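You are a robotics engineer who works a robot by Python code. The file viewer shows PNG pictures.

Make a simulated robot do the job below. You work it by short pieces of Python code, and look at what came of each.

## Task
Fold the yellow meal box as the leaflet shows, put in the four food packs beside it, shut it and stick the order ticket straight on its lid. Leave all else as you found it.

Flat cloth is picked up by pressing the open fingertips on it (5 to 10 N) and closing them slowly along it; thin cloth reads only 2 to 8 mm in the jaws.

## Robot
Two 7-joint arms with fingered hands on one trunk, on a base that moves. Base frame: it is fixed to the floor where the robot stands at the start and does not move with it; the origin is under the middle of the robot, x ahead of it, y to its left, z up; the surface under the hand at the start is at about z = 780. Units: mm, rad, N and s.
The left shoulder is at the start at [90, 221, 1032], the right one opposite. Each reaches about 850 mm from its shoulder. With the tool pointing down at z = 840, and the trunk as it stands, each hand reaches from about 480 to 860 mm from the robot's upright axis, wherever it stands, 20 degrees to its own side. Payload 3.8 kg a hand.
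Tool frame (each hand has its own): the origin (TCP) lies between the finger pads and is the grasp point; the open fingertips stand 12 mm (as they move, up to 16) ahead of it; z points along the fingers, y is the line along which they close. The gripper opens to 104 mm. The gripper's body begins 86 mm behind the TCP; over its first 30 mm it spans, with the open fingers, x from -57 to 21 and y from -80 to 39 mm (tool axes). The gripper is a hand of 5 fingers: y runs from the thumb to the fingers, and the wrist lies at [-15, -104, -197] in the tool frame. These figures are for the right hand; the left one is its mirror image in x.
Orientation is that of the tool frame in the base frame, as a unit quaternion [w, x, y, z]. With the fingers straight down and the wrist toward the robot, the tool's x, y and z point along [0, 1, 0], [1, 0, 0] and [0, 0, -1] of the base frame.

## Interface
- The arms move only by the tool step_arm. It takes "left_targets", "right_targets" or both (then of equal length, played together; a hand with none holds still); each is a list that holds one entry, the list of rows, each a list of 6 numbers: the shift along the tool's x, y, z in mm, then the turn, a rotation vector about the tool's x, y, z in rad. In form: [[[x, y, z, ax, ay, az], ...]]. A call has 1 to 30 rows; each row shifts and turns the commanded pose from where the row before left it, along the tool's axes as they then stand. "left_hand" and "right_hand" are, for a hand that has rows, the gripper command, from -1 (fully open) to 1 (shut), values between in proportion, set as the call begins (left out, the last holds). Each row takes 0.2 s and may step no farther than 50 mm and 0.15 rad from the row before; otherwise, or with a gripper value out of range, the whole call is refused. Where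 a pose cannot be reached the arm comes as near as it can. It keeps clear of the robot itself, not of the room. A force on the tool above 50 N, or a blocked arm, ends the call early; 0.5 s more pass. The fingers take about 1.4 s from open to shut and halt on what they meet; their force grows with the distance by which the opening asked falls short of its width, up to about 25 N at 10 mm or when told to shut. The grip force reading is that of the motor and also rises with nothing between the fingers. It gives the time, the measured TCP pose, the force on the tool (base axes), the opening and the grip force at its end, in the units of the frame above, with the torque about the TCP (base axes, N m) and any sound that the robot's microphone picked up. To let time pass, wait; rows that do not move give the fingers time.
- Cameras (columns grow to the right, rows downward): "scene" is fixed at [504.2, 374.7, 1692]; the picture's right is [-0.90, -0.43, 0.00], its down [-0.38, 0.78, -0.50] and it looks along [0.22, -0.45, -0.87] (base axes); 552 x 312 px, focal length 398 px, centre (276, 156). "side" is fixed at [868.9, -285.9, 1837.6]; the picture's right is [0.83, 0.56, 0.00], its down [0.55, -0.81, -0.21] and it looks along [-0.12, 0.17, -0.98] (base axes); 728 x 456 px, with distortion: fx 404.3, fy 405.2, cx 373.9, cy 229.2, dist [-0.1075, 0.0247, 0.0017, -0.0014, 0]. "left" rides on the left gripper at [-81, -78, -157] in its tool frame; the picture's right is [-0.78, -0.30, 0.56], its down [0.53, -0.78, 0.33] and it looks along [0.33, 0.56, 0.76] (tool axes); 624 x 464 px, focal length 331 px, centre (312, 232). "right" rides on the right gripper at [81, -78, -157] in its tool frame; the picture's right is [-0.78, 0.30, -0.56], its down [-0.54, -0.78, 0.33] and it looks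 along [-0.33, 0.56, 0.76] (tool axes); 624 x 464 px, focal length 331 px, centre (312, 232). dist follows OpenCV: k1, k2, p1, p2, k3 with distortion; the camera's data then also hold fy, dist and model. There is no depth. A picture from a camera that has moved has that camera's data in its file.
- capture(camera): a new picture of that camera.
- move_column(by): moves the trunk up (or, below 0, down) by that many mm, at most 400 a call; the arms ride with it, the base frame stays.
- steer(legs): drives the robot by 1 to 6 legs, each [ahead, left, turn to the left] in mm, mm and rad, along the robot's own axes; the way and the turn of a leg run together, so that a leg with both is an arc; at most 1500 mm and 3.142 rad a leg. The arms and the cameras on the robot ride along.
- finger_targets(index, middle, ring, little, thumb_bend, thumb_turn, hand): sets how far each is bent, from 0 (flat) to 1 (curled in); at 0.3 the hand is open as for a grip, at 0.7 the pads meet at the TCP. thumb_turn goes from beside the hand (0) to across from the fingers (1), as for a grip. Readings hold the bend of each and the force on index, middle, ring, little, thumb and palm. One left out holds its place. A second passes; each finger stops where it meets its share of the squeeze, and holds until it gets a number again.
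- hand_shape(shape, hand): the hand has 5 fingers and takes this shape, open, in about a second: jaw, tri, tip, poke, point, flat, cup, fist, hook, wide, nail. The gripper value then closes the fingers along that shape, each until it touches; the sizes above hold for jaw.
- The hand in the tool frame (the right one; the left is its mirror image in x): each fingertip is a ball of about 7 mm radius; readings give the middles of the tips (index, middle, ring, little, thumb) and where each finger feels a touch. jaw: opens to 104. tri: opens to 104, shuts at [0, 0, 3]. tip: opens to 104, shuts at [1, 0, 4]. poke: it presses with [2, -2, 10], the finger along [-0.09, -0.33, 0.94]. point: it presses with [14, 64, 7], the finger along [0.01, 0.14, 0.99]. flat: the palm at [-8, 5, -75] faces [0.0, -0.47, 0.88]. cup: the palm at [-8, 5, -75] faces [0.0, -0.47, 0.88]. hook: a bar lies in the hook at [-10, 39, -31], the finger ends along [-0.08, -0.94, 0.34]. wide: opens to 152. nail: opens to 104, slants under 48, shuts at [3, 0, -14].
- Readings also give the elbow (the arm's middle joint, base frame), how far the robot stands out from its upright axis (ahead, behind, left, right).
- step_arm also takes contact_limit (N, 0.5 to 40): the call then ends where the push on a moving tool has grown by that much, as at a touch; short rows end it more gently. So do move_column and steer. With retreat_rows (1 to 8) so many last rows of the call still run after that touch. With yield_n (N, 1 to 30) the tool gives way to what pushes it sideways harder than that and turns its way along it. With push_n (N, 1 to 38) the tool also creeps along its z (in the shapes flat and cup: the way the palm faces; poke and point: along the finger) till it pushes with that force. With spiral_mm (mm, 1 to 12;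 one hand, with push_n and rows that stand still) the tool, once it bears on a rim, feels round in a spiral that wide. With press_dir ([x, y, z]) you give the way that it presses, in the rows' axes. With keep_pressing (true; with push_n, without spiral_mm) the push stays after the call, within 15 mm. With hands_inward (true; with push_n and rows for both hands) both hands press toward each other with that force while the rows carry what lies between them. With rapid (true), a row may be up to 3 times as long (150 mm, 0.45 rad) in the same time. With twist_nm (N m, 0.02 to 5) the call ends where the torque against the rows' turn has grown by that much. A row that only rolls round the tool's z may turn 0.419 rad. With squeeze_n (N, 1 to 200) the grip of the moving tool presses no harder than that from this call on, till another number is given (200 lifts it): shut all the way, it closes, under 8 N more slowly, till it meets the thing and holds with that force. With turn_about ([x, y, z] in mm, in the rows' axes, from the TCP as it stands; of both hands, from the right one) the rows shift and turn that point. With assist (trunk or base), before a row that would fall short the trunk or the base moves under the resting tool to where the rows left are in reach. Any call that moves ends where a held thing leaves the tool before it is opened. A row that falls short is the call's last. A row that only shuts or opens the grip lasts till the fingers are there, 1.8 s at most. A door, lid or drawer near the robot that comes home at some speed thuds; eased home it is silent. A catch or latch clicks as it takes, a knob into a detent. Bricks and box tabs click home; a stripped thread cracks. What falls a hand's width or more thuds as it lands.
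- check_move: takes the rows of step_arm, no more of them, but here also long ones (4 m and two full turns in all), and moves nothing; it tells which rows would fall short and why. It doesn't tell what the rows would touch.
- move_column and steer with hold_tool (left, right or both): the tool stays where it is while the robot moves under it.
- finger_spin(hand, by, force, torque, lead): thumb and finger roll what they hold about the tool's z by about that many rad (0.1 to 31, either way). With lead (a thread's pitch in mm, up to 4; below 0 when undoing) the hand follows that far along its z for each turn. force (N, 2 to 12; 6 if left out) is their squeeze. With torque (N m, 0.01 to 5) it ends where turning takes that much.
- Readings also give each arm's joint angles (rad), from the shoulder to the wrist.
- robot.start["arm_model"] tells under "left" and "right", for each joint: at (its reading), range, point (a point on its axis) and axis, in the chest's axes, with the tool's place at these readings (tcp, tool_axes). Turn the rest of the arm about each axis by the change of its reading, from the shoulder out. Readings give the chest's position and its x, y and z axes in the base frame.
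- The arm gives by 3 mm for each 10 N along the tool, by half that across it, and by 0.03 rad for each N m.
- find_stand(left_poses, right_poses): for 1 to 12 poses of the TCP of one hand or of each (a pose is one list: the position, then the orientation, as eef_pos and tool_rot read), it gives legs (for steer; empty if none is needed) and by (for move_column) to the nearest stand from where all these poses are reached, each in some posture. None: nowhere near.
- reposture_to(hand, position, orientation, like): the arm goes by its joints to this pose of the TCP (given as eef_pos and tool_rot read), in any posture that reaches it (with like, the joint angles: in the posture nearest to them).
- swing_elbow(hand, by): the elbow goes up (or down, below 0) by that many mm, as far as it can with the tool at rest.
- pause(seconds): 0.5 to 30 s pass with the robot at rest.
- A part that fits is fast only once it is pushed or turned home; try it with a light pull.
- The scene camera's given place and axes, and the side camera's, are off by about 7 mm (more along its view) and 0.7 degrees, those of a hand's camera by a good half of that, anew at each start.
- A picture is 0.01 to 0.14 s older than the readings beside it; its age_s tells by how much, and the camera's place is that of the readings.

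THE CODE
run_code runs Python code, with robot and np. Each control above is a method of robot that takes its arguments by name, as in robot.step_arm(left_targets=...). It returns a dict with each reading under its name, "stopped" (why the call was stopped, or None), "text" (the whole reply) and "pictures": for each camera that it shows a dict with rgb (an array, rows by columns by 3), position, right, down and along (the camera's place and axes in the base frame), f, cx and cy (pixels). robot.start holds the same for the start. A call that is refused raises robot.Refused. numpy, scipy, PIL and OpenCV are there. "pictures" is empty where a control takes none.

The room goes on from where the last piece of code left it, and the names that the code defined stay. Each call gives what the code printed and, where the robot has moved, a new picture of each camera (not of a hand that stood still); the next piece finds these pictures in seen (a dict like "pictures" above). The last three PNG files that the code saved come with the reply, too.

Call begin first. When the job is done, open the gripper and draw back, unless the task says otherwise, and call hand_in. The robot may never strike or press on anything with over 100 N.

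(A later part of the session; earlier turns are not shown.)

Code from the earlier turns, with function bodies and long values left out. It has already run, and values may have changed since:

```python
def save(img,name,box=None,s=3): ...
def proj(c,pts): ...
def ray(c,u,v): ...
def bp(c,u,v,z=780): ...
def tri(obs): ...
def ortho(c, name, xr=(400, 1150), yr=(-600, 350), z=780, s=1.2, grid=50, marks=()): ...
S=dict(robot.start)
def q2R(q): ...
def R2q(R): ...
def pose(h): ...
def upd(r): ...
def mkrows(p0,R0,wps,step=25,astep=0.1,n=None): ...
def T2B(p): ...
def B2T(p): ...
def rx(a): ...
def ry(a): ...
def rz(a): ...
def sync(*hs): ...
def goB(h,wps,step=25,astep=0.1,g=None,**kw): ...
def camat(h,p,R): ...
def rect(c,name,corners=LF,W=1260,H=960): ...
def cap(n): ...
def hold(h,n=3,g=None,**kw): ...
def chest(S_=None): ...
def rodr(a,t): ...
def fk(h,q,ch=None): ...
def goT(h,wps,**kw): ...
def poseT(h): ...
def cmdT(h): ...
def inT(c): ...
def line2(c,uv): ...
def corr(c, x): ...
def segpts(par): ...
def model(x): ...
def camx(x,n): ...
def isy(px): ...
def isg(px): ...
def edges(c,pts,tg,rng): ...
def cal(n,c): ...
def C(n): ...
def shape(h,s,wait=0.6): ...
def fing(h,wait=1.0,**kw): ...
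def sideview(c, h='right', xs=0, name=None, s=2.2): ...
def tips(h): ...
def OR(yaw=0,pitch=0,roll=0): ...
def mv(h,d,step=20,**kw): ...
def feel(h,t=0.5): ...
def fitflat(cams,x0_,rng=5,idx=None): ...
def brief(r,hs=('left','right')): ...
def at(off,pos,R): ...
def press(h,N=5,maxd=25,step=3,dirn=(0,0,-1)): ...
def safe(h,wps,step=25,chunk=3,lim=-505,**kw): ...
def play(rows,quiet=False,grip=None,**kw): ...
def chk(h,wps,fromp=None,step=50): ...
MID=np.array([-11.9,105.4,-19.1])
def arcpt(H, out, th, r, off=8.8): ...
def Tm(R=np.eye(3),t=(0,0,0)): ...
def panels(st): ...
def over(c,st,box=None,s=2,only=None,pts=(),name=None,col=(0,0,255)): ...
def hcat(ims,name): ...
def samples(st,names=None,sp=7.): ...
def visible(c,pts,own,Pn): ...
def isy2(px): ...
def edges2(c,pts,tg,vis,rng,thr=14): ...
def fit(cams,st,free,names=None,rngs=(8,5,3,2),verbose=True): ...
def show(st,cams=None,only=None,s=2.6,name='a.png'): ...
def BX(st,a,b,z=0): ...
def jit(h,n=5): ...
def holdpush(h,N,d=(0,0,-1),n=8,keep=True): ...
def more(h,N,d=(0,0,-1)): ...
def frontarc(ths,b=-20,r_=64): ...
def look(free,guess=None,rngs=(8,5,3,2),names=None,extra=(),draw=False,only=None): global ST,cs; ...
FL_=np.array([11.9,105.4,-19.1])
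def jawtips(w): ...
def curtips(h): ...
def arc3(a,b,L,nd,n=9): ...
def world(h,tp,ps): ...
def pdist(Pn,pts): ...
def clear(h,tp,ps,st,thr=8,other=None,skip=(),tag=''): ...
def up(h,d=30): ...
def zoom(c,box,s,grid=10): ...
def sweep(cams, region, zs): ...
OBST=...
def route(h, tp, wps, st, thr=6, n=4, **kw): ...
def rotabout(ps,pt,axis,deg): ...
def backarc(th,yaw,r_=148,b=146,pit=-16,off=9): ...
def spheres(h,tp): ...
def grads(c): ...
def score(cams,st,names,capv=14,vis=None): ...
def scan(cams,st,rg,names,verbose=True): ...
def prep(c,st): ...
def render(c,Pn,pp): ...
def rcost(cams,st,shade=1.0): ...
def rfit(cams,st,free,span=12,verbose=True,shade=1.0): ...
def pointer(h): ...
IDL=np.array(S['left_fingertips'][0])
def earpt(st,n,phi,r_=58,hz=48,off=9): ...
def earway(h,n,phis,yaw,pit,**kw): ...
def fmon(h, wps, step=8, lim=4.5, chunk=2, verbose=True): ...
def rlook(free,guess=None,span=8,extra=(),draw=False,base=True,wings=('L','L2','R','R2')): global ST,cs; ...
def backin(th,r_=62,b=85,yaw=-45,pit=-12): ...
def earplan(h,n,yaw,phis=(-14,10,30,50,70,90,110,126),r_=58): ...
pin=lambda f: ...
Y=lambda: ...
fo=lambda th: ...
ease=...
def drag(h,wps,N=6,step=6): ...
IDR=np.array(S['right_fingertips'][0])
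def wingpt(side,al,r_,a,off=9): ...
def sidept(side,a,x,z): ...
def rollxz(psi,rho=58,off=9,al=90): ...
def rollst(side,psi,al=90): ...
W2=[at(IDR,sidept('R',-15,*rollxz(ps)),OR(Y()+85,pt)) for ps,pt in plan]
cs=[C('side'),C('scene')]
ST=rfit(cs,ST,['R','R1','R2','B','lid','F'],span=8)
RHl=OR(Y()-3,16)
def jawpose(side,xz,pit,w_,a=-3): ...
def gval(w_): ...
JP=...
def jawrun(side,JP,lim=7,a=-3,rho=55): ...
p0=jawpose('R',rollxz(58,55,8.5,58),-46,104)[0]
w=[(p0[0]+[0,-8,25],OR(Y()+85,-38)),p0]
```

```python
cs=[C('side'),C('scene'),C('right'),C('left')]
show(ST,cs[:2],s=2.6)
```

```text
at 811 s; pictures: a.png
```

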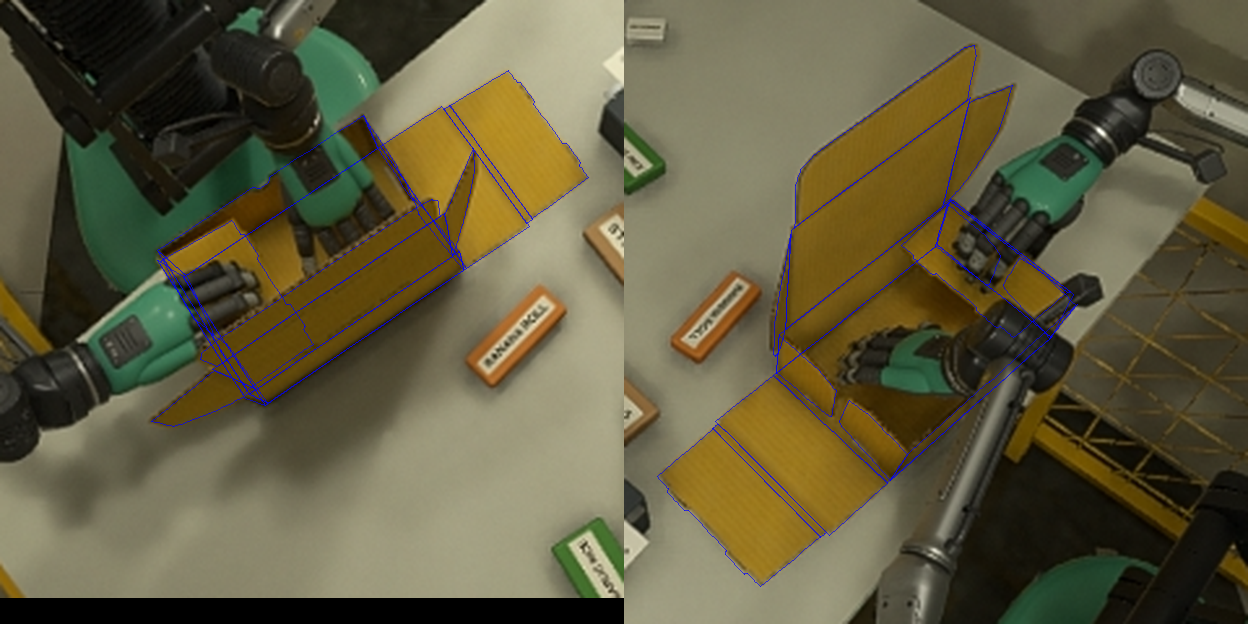

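```python
ok=jawrun('R',[(90,200,-17,57),(90,220,-6,48),(90,240,3,35)])
cs=[C('side'),C('scene'),C('right')]
ST.update(rollst('R',243))
show(ST,cs,s=2.2)
```

```text
200 w 53.5 ff [1.7, 0.1, 0.5, 0.1, 3.9, 0.0] F [-0.4 -3.   4.6] mid -57.0 66.0 th 10.0 47.0 elb -430.0 []
220 w 45.2 ff [2.7, 0.1, 0.0, 0.1, 4.1, 0.0] F [-1.2 -2.9  5.4] mid -54.0 47.0 th 8.0 43.0 elb -427.0 []
240 w 34.1 ff [2.6, 0.1, 0.0, 0.0, 10.4, 0.1] F [-0.8 -7.5  5.7] mid -35.0 35.0 th 8.0 38.0 elb -425.0 []
HALT
at 814 s; pictures: scene, right, side, a.png
```

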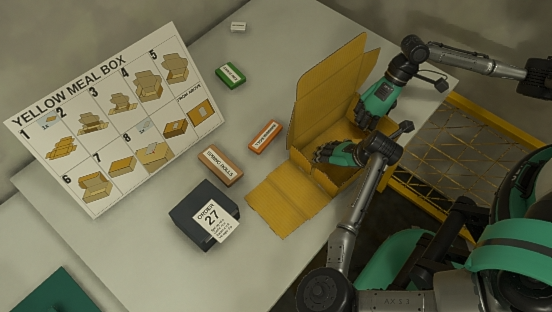

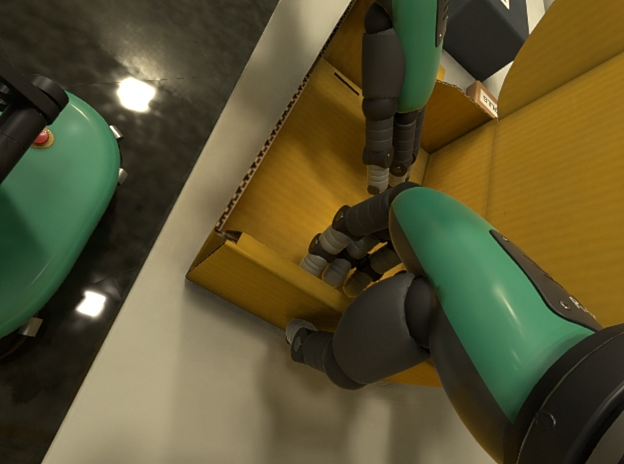

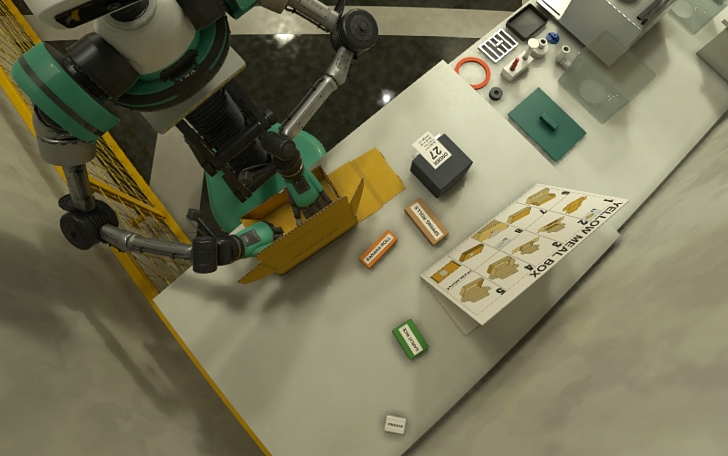

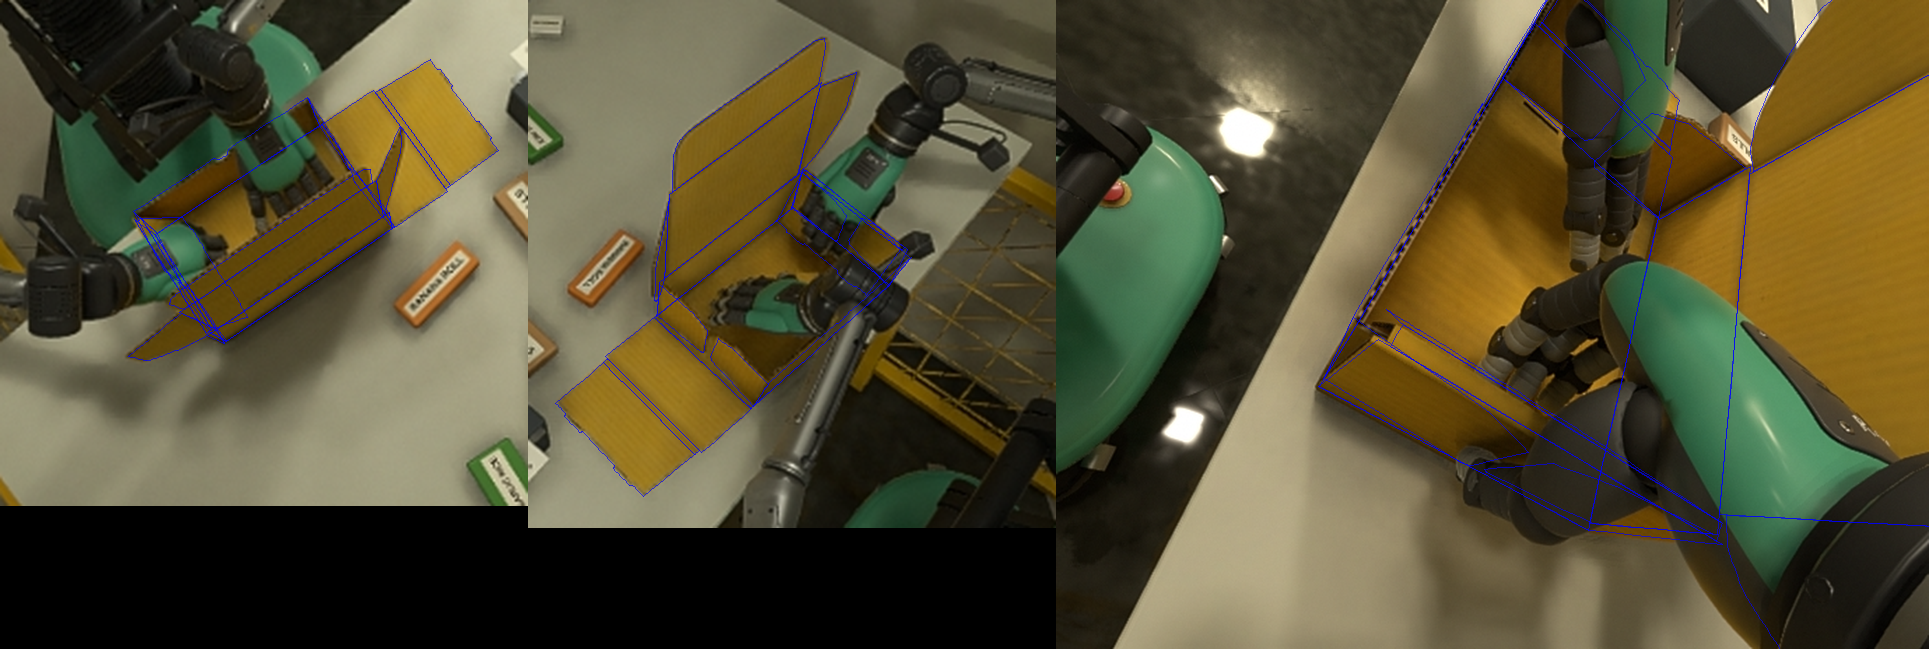

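```python
def jawth(side,JP,lim=12,a=-3):
    h='right' if side=='R' else 'left'; s_=1 if side=='R' else -1
    for x,z,pit,w_ in JP:
        off=jawtips(w_)[4]*[s_,1,1]; Rm=OR(Y()+90*s_,pit); pz=at(off,sidept(side,a,x,z),Rm)
        r=goT(h,[pz],step=4,astep=0.06,g=gval(w_),quiet=True); r0=r
        r=hold(h,2,quiet=True)
        tp=(tips(h)-BX(ST,0,0))@rz(Y()); s=-s_
        snd=[l for l in (r0['text']+r['text']).split('\n') if 'sound' in l or 'click' in l or 'heard' in l]
        print(w_,'w',r[h+'_width'],'ff',r[h+'_finger forces'],'F',B2T(r[h+'_contact_force']).round(1),'tips',[( round(t[0]),round(s*t[1]-123.5),round(t[2])) for t in tp],snd)
        if r['stopped'] or max(r[h+'_finger forces'])>lim: print('HALT'); return False
    return True
tp=(tips('right')-BX(ST,0,0))@rz(Y()); print(tp.round(1))
print(jawpose('R',rollxz(240,55,8.5,90),3,35)[1])
jawth('R',[(9,37,4,28),(9,35,5,22),(9,33,5,16)],a=-15)
cs=[C('side'),C('scene'),C('right')]
ST.update(rollst('R',262))
show(ST,cs,s=2.2)
```

```text
[[ -22.   -91.7   33.5]
 [  -4.8  -88.8   34.6]
 [  10.3  -87.5   35.7]
 [  27.3  -86.8   48.3]
 [ -16.9 -131.2   38.2]]
(np.float64(7.7), np.float64(41.3))
28 w 30.2 ff [1.5, 0.0, 0.2, 0.1, 5.3, 0.1] F [ 1.6 -2.5  3.1] tips [(-25, -29, 26), (-7, -34, 25), (8, -29, 29), (24, -33, 40), (-18, 8, 31)] []
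22 w 25.9 ff [4.4, 0.1, 1.4, 0.0, 6.6, 0.1] F [ 0.3 -0.5  4.3] tips [(-24, -26, 26), (-6, -30, 25), (10, -26, 28), (26, -29, 41), (-18, 8, 31)] []
16 w 21.1 ff [7.1, 1.5, 2.5, 0.0, 10.7, 0.1] F [ 0.9 -0.9  8.5] tips [(-25, -21, 25), (-7, -23, 26), (8, -21, 28), (24, -23, 39), (-19, 9, 29)] []
at 820 s; pictures: scene, right, side, a.png
```

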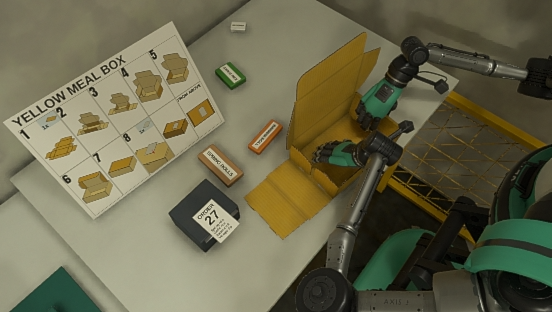

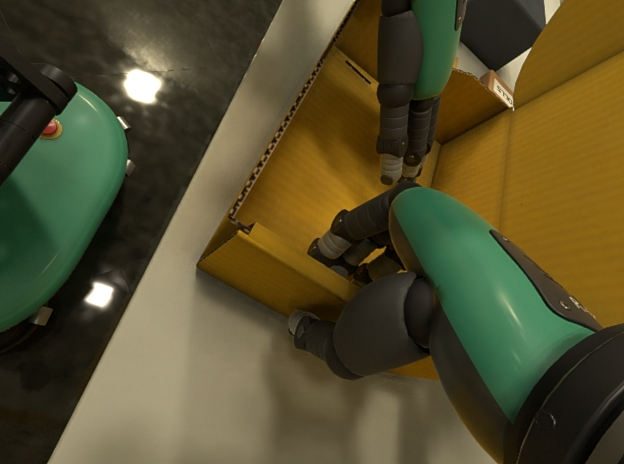

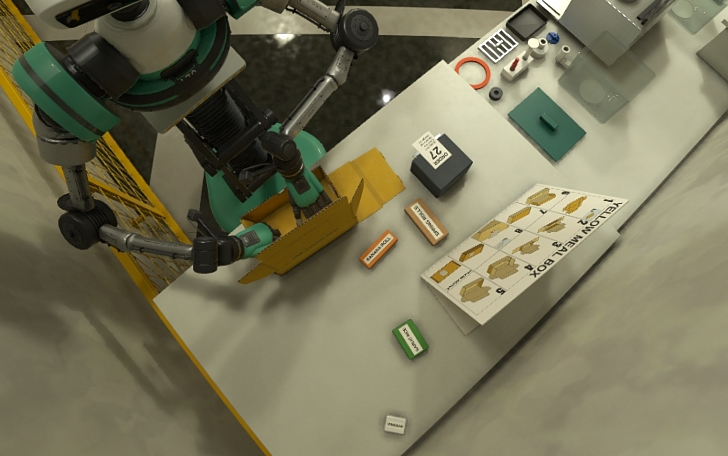

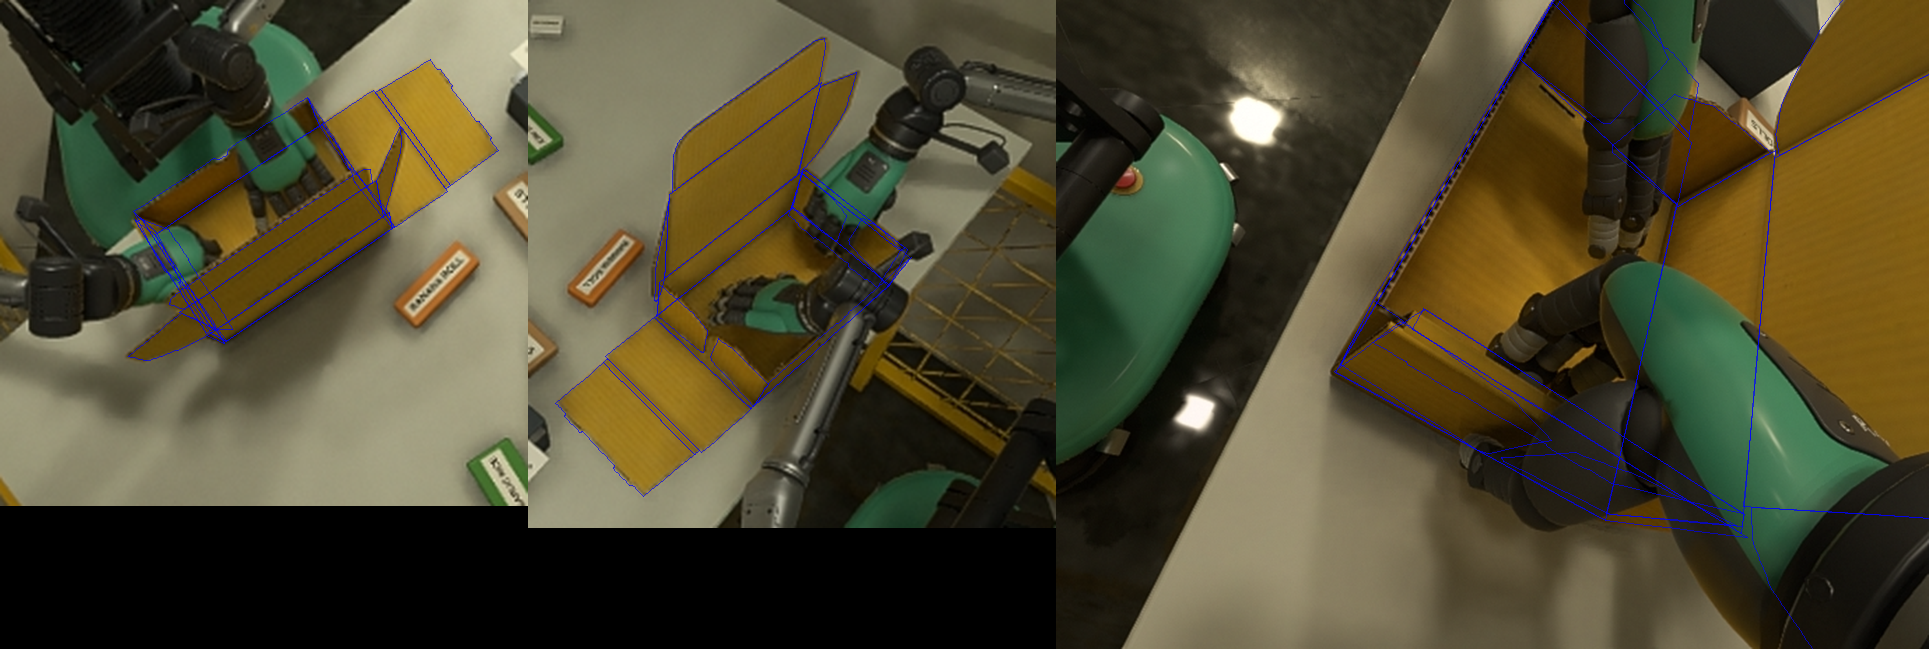

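```python
ok=jawth('R',[(9.5,33,5,11),(9.5,33,5,6)],a=-15,lim=22)
print(S.get('text','')[:200] if 'text' in S else '')
cs=[C('side'),C('scene'),C('right'),C('left')]
ST.update(rollst('R',268))
show(ST,cs[2:],s=2.2)
```

```text
11 w 13.2 ff [4.5, 0.0, 0.1, 0.0, 6.3, 0.0] F [ 0.3 -1.4  5.7] tips [(-24, -14, 23), (-7, -16, 22), (9, -15, 26), (25, -17, 37), (-18, 7, 27)] ['heard: click, click']
6 w 9.5 ff [7.3, 1.4, 1.3, 0.2, 6.6, 0.1] F [0.4 3.2 4.7] tips [(-24, -12, 23), (-8, -13, 24), (8, -13, 27), (24, -13, 39), (-19, 8, 27)] ['heard: click, click, click, clicktime: 822.6']
time: 822.6
left_eef_pos: [535.2, -136.1, 791.5]
left_tool_rot: [-0.094, 0.834, 0.541, -0.062]
left_contact_force: [0.8, 2.2, 17.2]
left_mean force: [-0.02, 1.98, 16.94]
left_moment: [-0.54, -1.73, 0.
at 823 s; pictures: scene, right, side, a.png
```

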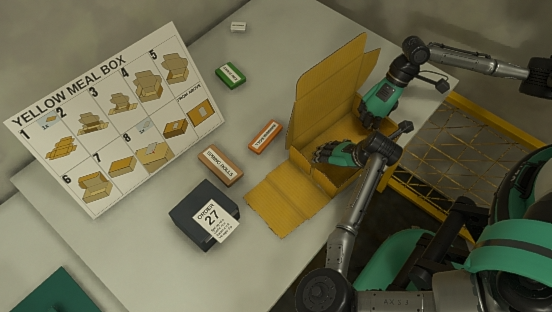

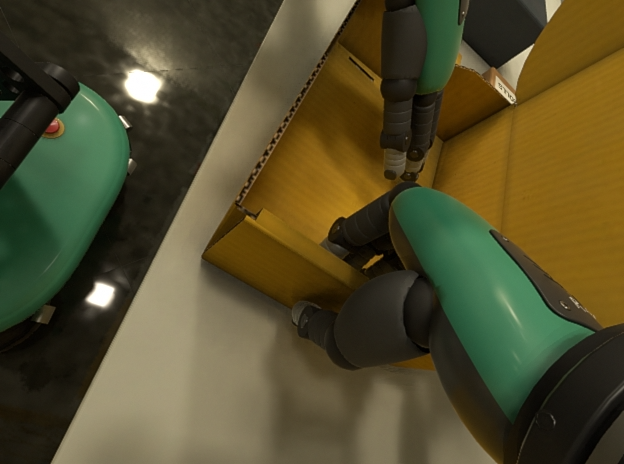

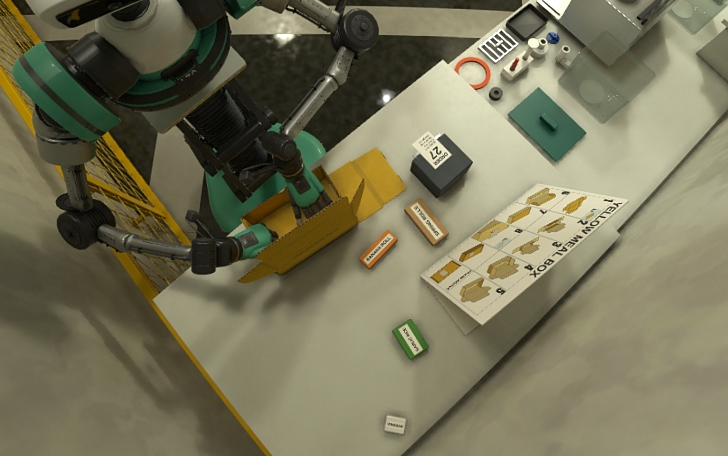

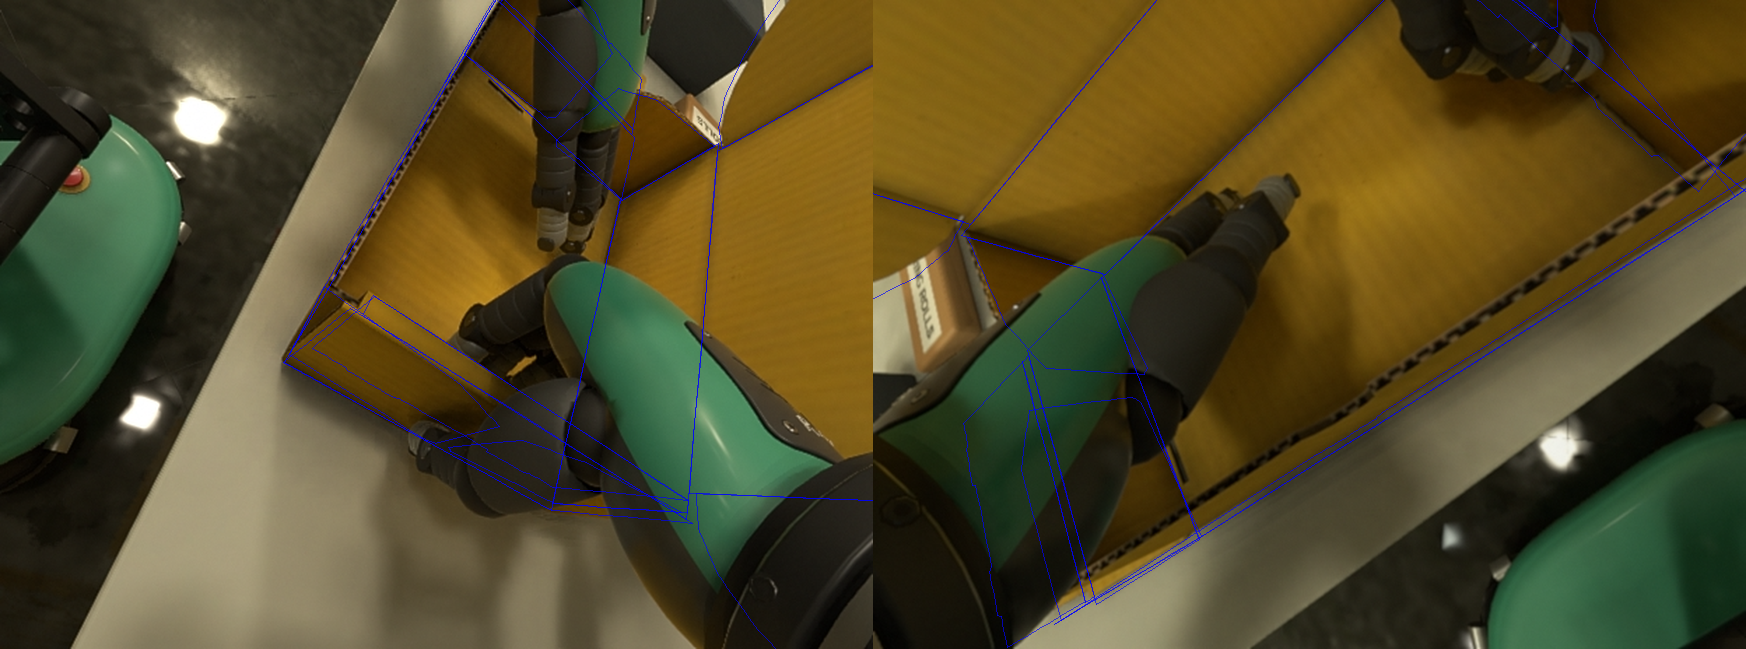

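```python
def snd(r): return [l for l in r['text'].split('\n') if 'heard' in l]
r=hold('right',4,g=gval(20),quiet=True); print(snd(r),r['right_finger forces'],r['right_width'])
r=hold('right',4,g=gval(40),quiet=True); print(snd(r),r['right_finger forces'],r['right_width'])
cs=[C('side'),C('scene'),C('right'),C('left')]
ST.update(rollst('R',270)); ST['F']=89
show(ST,cs[1:],s=2.2)
```

```text
[] [0.1, 0.0, 0.1, 0.1, 0.0, 0.0] 19.4
[] [0.0, 0.1, 0.0, 0.1, 0.1, 0.0] 39.0
at 827 s; pictures: scene, right, side
```

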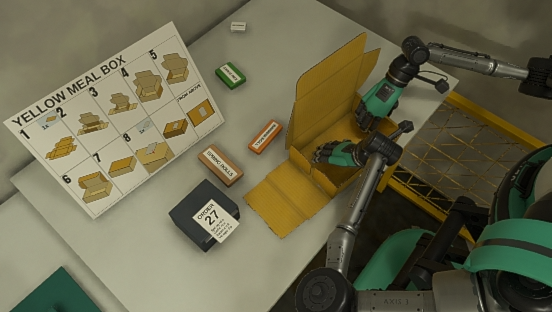

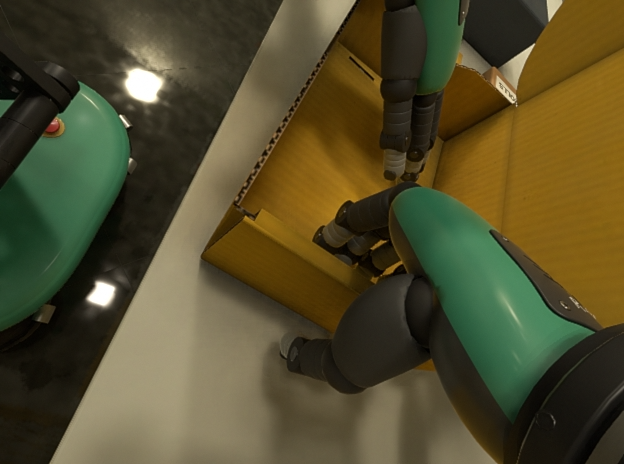

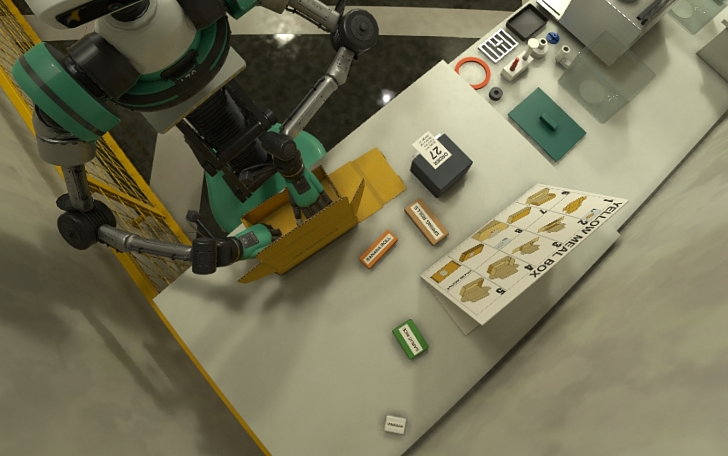

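```python
p,R=cmdT('right')
wps=[(p+[0,0,85],R),(p+[-30,-40,110],OR(Y()+70,-15))]
print(route('right',jawtips(40),wps,ST,thr=5))
```

```text
True
at 827 s; pictures: scene, side
```

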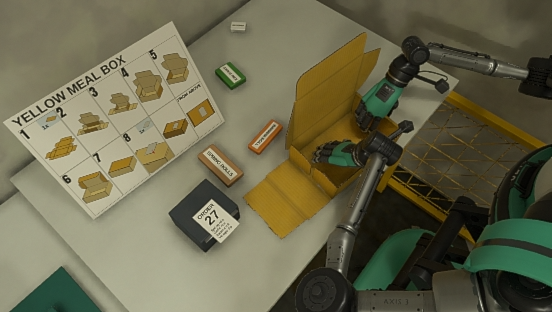

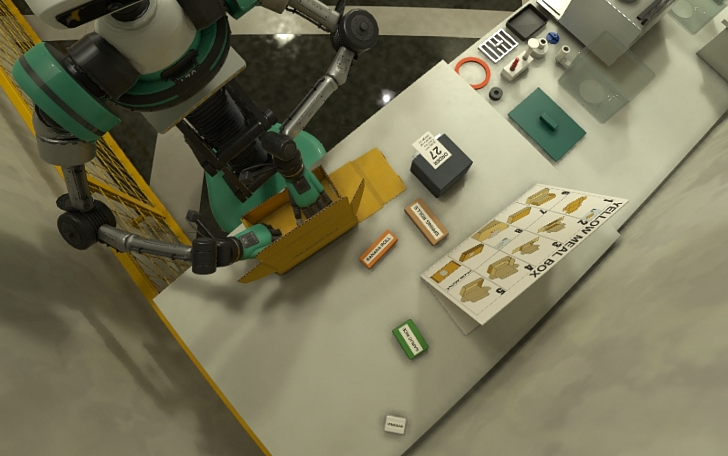

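```python
r=safe('right',wps,step=20)
cs=[C('side'),C('scene'),C('right'),C('left')]
ST=fit(cs[:2],ST,['u','v','yaw'],names=['L','L2','F','R'],rngs=(7,4,2))
print({k:round(float(v),1) for k,v in ST.items()})
show(ST,cs[:2],s=2.6)
hcat([zoom(cs[3],(400,0,624,200),4),zoom(cs[2],(100,100,500,400),2.6)],'b.png')
```

```text
swing [ 243. -442.  950.]
R T[ 549.  -203.2  919.3] F[ 0.2 -0.  -0.3] ff[0.0, 0.1, 0.0, 0.0, 0.1, 0.0] err[-1.5  2.8 -6.7] ae1.2 elb[ 215. -440.  945.] 
{'u': 612.0, 'v': -47.0, 'yaw': -7.5} n [172, 163] med 0.54
{'F': 89.0, 'B': 90.8, 'FL': 91.9, 'FR': 84.8, 'BL': 93.9, 'BR': 88.1, 'L': 0.0, 'R': 90.0, 'L1': 0.0, 'L2': 0.0, 'R1': 90.0, 'R2': 90.0, 'lid': -1.2, 'T': -2.3, 'DL': 36.5, 'DR': 0.0, 'u': 612.0, 'v': -47.0, 'yaw': -7.5, 'z': 781.0, 'pit': 0.0, 'rol': 0.0}
at 832 s; pictures: scene, right, side, a.png, b.png
```

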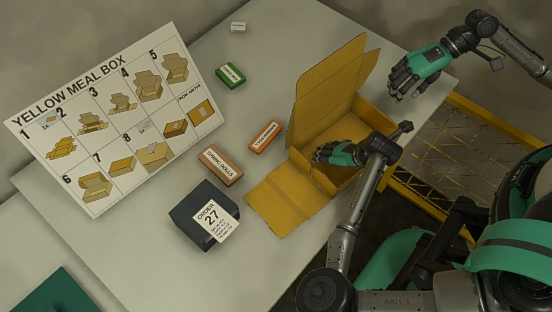

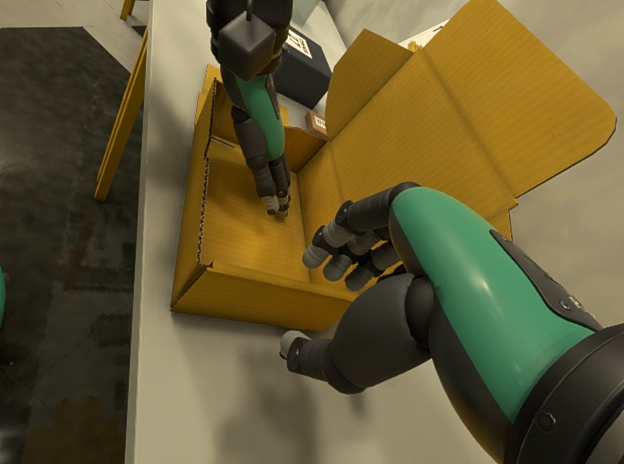

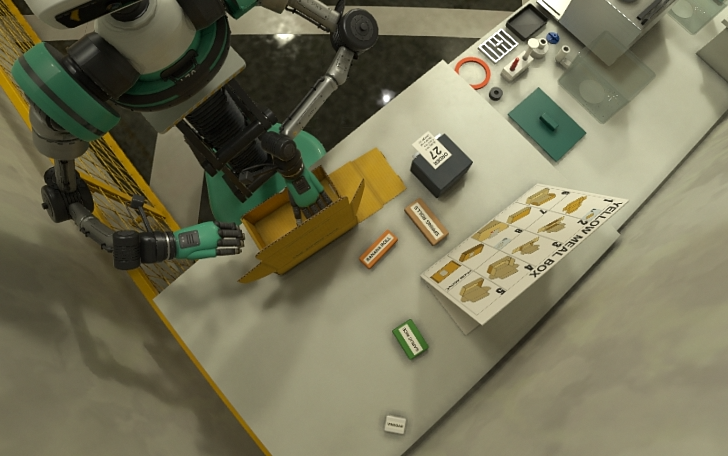

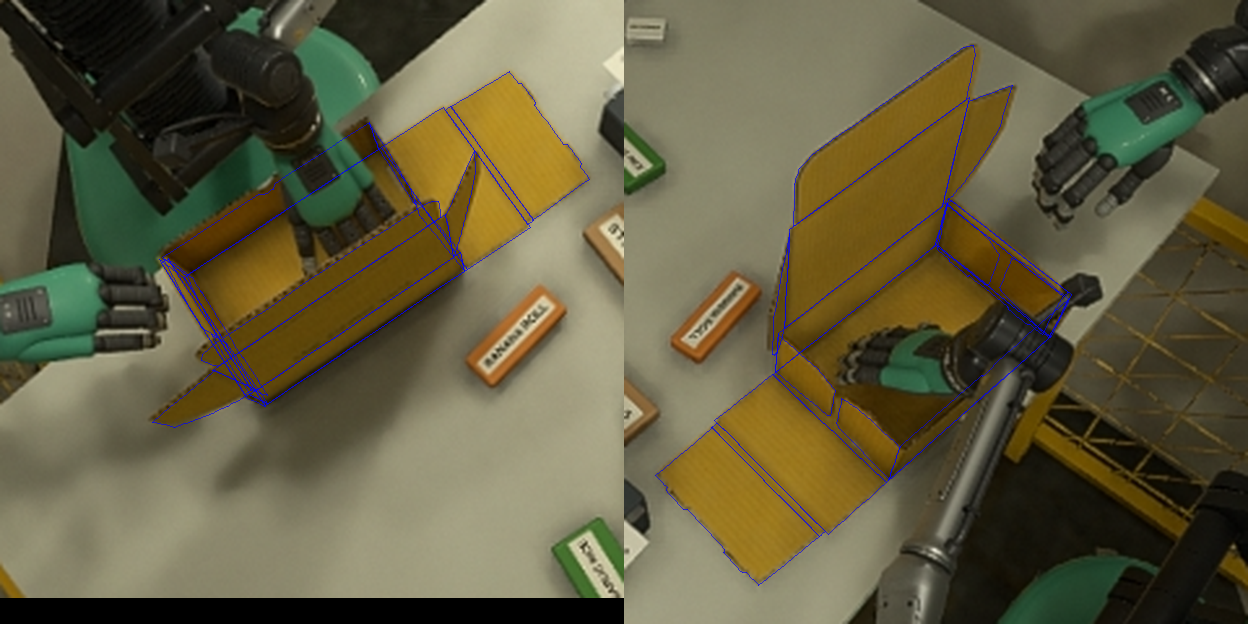

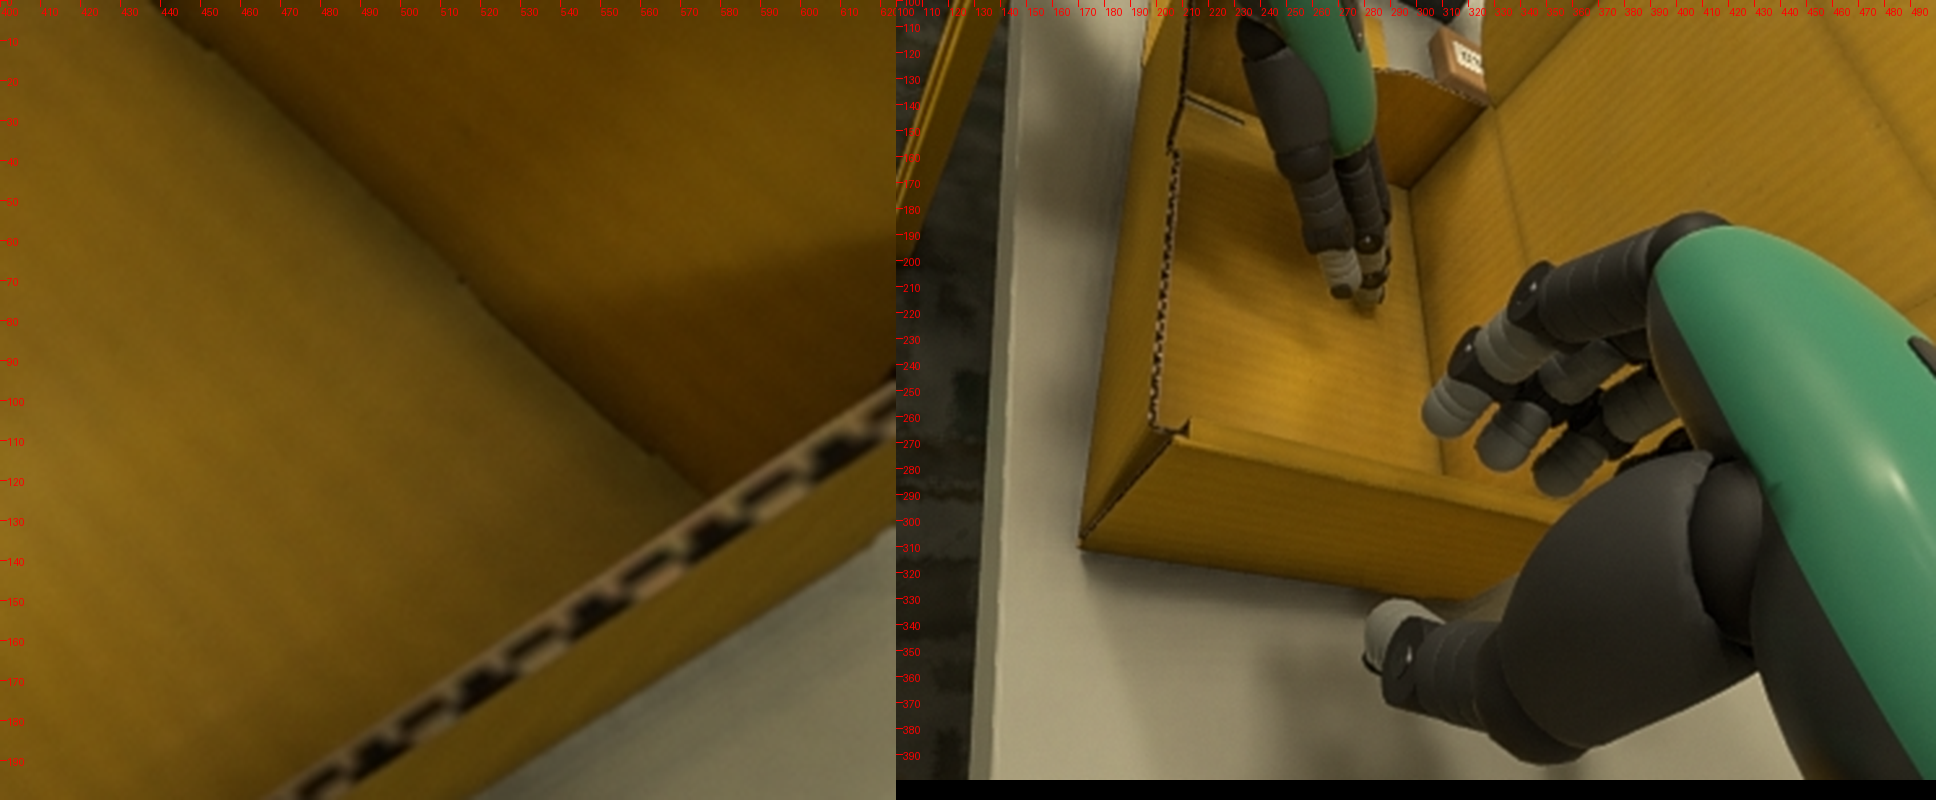

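```python
print(MID,FL_,IDL if 'IDL' in globals() else None,IDR if 'IDR' in globals() else None,OBST)
print(cmdT('left'),tips('left'))
```

```text
[-11.9 105.4 -19.1] [ 11.9 105.4 -19.1] [-11.8  96.2 -24.4] [ 12.4  96.5 -25. ] {'printer': ((678, 266, 780), (797, 386, 858)), 'ticket': ((654, 294, 850), (750, 359, 859)), 'banana': ((773, -2, 780), (819, 110, 799)), 'spring': ((762, 165, 780), (891, 230, 800)), 'rice': ((972, -75, 780), (1065, -5, 801)), 'vin': ((1112, -236, 780), (1175, -178, 797))}
(array([548.76,  -1.9 , 781.85]), array([[ 0.17,  0.95, -0.27],
       [ 0.98, -0.17,  0.05],
       [-0.  , -0.28, -0.96]])) [[649.62 -31.61 793.53]
 [660.8   -9.92 786.71]
 [655.47  10.31 792.32]
 [641.45  35.23 809.75]
 [610.6  -53.86 824.23]]
at 832 s; pictures: none, as the robot has not moved
```

```python
up('left',30)
pl,Rl=cmdT('left')
wl=[at(FL_,BX(ST,30,42,115),Rl),at(FL_,BX(ST,-30,200,150),OR(Y()-15,5))]
ok=route('left','flat',wl,ST,thr=6)
if ok: goT('left',wl,step=25)
shape('right','flat')
Rh=OR(Y()+3,15)
wr=[at(MID,BX(ST,20,-110,150),OR(Y()+25,5)),at(MID,BX(ST,30,-42,120),Rh),at(MID,BX(ST,38,-42,20),Rh)]
print(route('right','flat',wr,ST,thr=6,other=('left','flat',cmdT('left'))))
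```

```text
L T[511.2 170.8 920.6] F[ 0.2 -0.3 -0.2] ff[0.0, 0.0, 0.1, 0.1, 0.1, 0.0] err[0. 0. 0.] ae0.0 elb[ 243.  481. 1145.] 
  STOP: OUT OF REACH {'left hand out of reach, approached as far as the arm can': 'row 12 (row 12: joint 4 at its end (1 is at the shoulder); short by 12.0 mm and 0.017 rad)'}
right 9 rows: right hand would fall short: row 3 (row 3: joint 4 at its end (1 is at the shoulder); short by 12.0 mm and 0.192 rad; another posture of the arm reaches the last pose; with assist the robot looks for a place from which the rows are in reach)
False
at 838 s; pictures: scene, right, left, side
```

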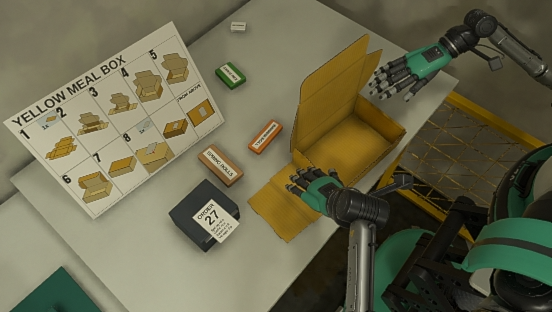

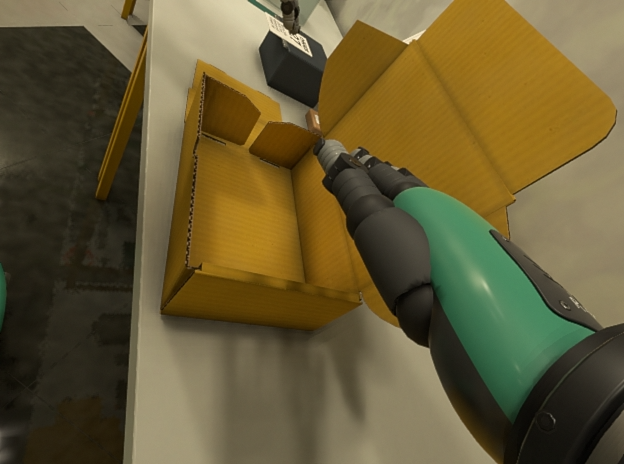

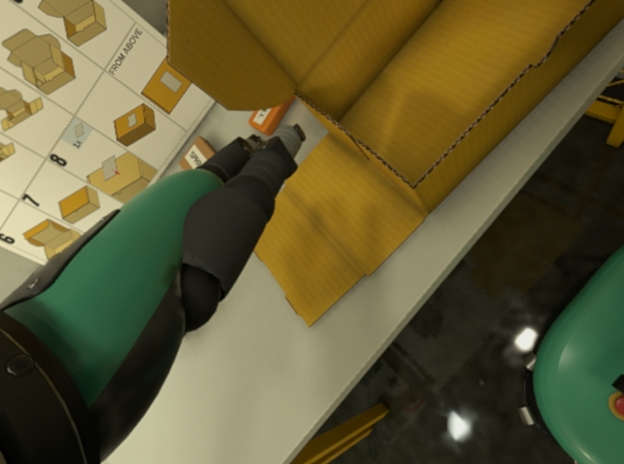

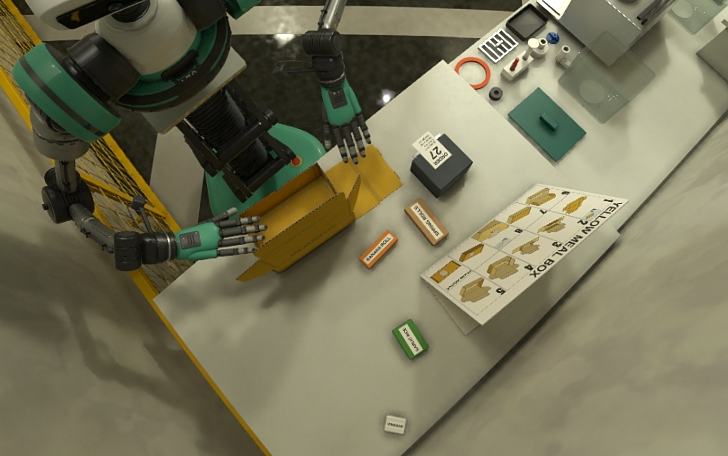

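```python
sync()
cs=[C('side'),C('scene')]
ST=fit(cs,dict(ST,u=604),['u','v','yaw'],names=['L','L2','F','R','T','lid'],rngs=(9,6,4,2))
ST=rfit(cs+[C('left'),C('right')],ST,['F','B','lid','T','DL','DR','FL','BL'],span=8)
show(ST,cs,s=2.6)
Rh=OR(Y()+3,15)
for wr in ([at(MID,BX(ST,25,-80,125),OR(Y()+35,-5)),at(MID,BX(ST,38,-42,95),OR(Y()+15,10)),at(MID,BX(ST,38,-42,50),Rh),at(MID,BX(ST,38,-42,20),Rh)],):
    for w in wr: clear('right','flat',w,ST,thr=6)
    print(route('right','flat',wr,ST,thr=6,other=('left','flat',cmdT('left'))))
```

```text
{'u': 600.7, 'v': -47.9, 'yaw': -6.8} n [251, 230] med 0.77
{'F': 86.6, 'B': 90.8, 'lid': -1.2, 'T': -2.0, 'DL': 33.3, 'DR': -0.9, 'FL': 91.5, 'BL': 91.6}
 r reach 241 
 r reach 299 
 r reach 339 
 r reach 350 
right 6 rows: right hand would fall short: row 2, 3 (row 2: joint 4 at its end (1 is at the shoulder); short by 11.0 mm and 0.105 rad; another posture of the arm reaches the last pose; with assist the robot looks for a place from which the rows are in reach)
False
at 838 s; pictures: scene, side, a.png
```

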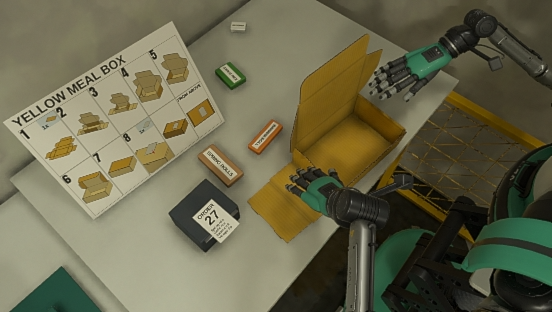

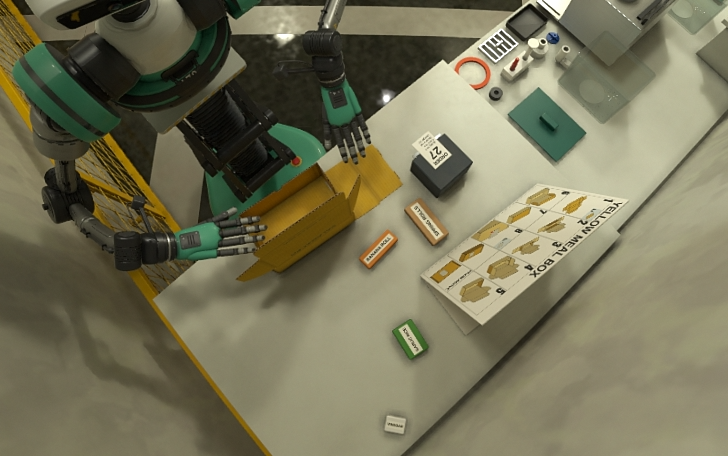

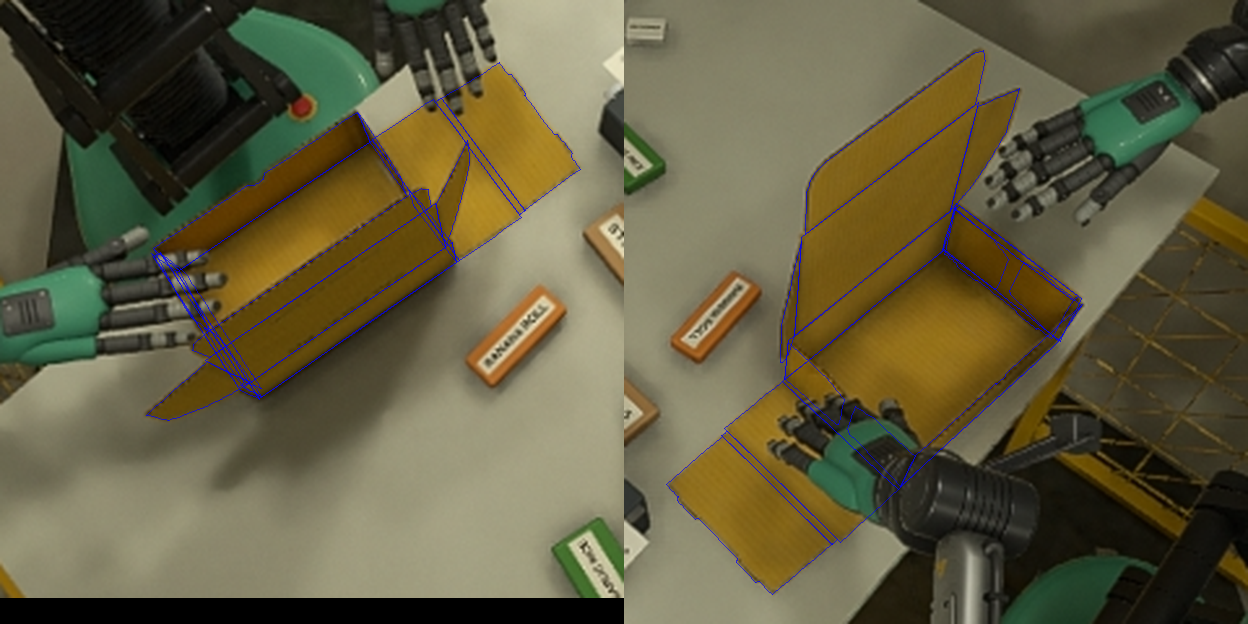

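```python
Rh=OR(Y()+3,15)
wr=[at(MID,BX(ST,35,-90,135),OR(Y()+55,5)),at(MID,BX(ST,38,-42,105),OR(Y()+22,15)),at(MID,BX(ST,38,-42,50),OR(Y()+8,15)),at(MID,BX(ST,38,-42,20),Rh)]
for w in wr: clear('right','flat',w,ST,thr=8)
ok=route('right','flat',wr,ST,thr=8,other=('left','flat',cmdT('left')))
if ok:
    r=safe('right',wr,step=15)
    if r and not r['stopped']: press('right',6)
rlook([],draw=True,wings=('L','L2','F','R'))
```

```text
r reach 304 
 r reach 308 
 r reach 332 
 r reach 350 
R T[527.3 -74.7 808.9] F[ 0.3 -0.8 -0.1] ff[0.0, 0.1, 0.0, 0.0, 0.0, 0.1] err[-0.4  0.5 -0.9] ae0.3 elb[ 308. -343.  908.] 
R T[528.  -74.5 795.6] F[ 0.  -0.9  1. ] ff[0.0, 1.6, 0.1, 0.0, 0.0, 0.0] err[0. 0. 0.] ae0.0 elb[ 300. -343.  910.] [None, [-10.8, 107.6, -15.6], None, None, None]
  STOP: stopped in row 8 (right hand): the force on the tool changed by as much as was asked; the commanded pose now lies on the row's line, as far along as the tool go {}
right pressing [-0.7 -0.1  5.4] [0.0, 5.1, 0.0, 0.0, 0.0, 0.0] [None, [-10.9, 108.7, -16.6], None, None, None]
[[626.8, -71.5, 792.5], [633.7, -93.2, 786.6], [624.9, -115.8, 793.3], [605.0, -137.4, 810.0], [595.6, -40.5, 824.2]]
{'u': 600.4, 'v': -47.8, 'yaw': -6.8} n [170, 130] med 0.39
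at 851 s; pictures: scene, right, side, a.png
```

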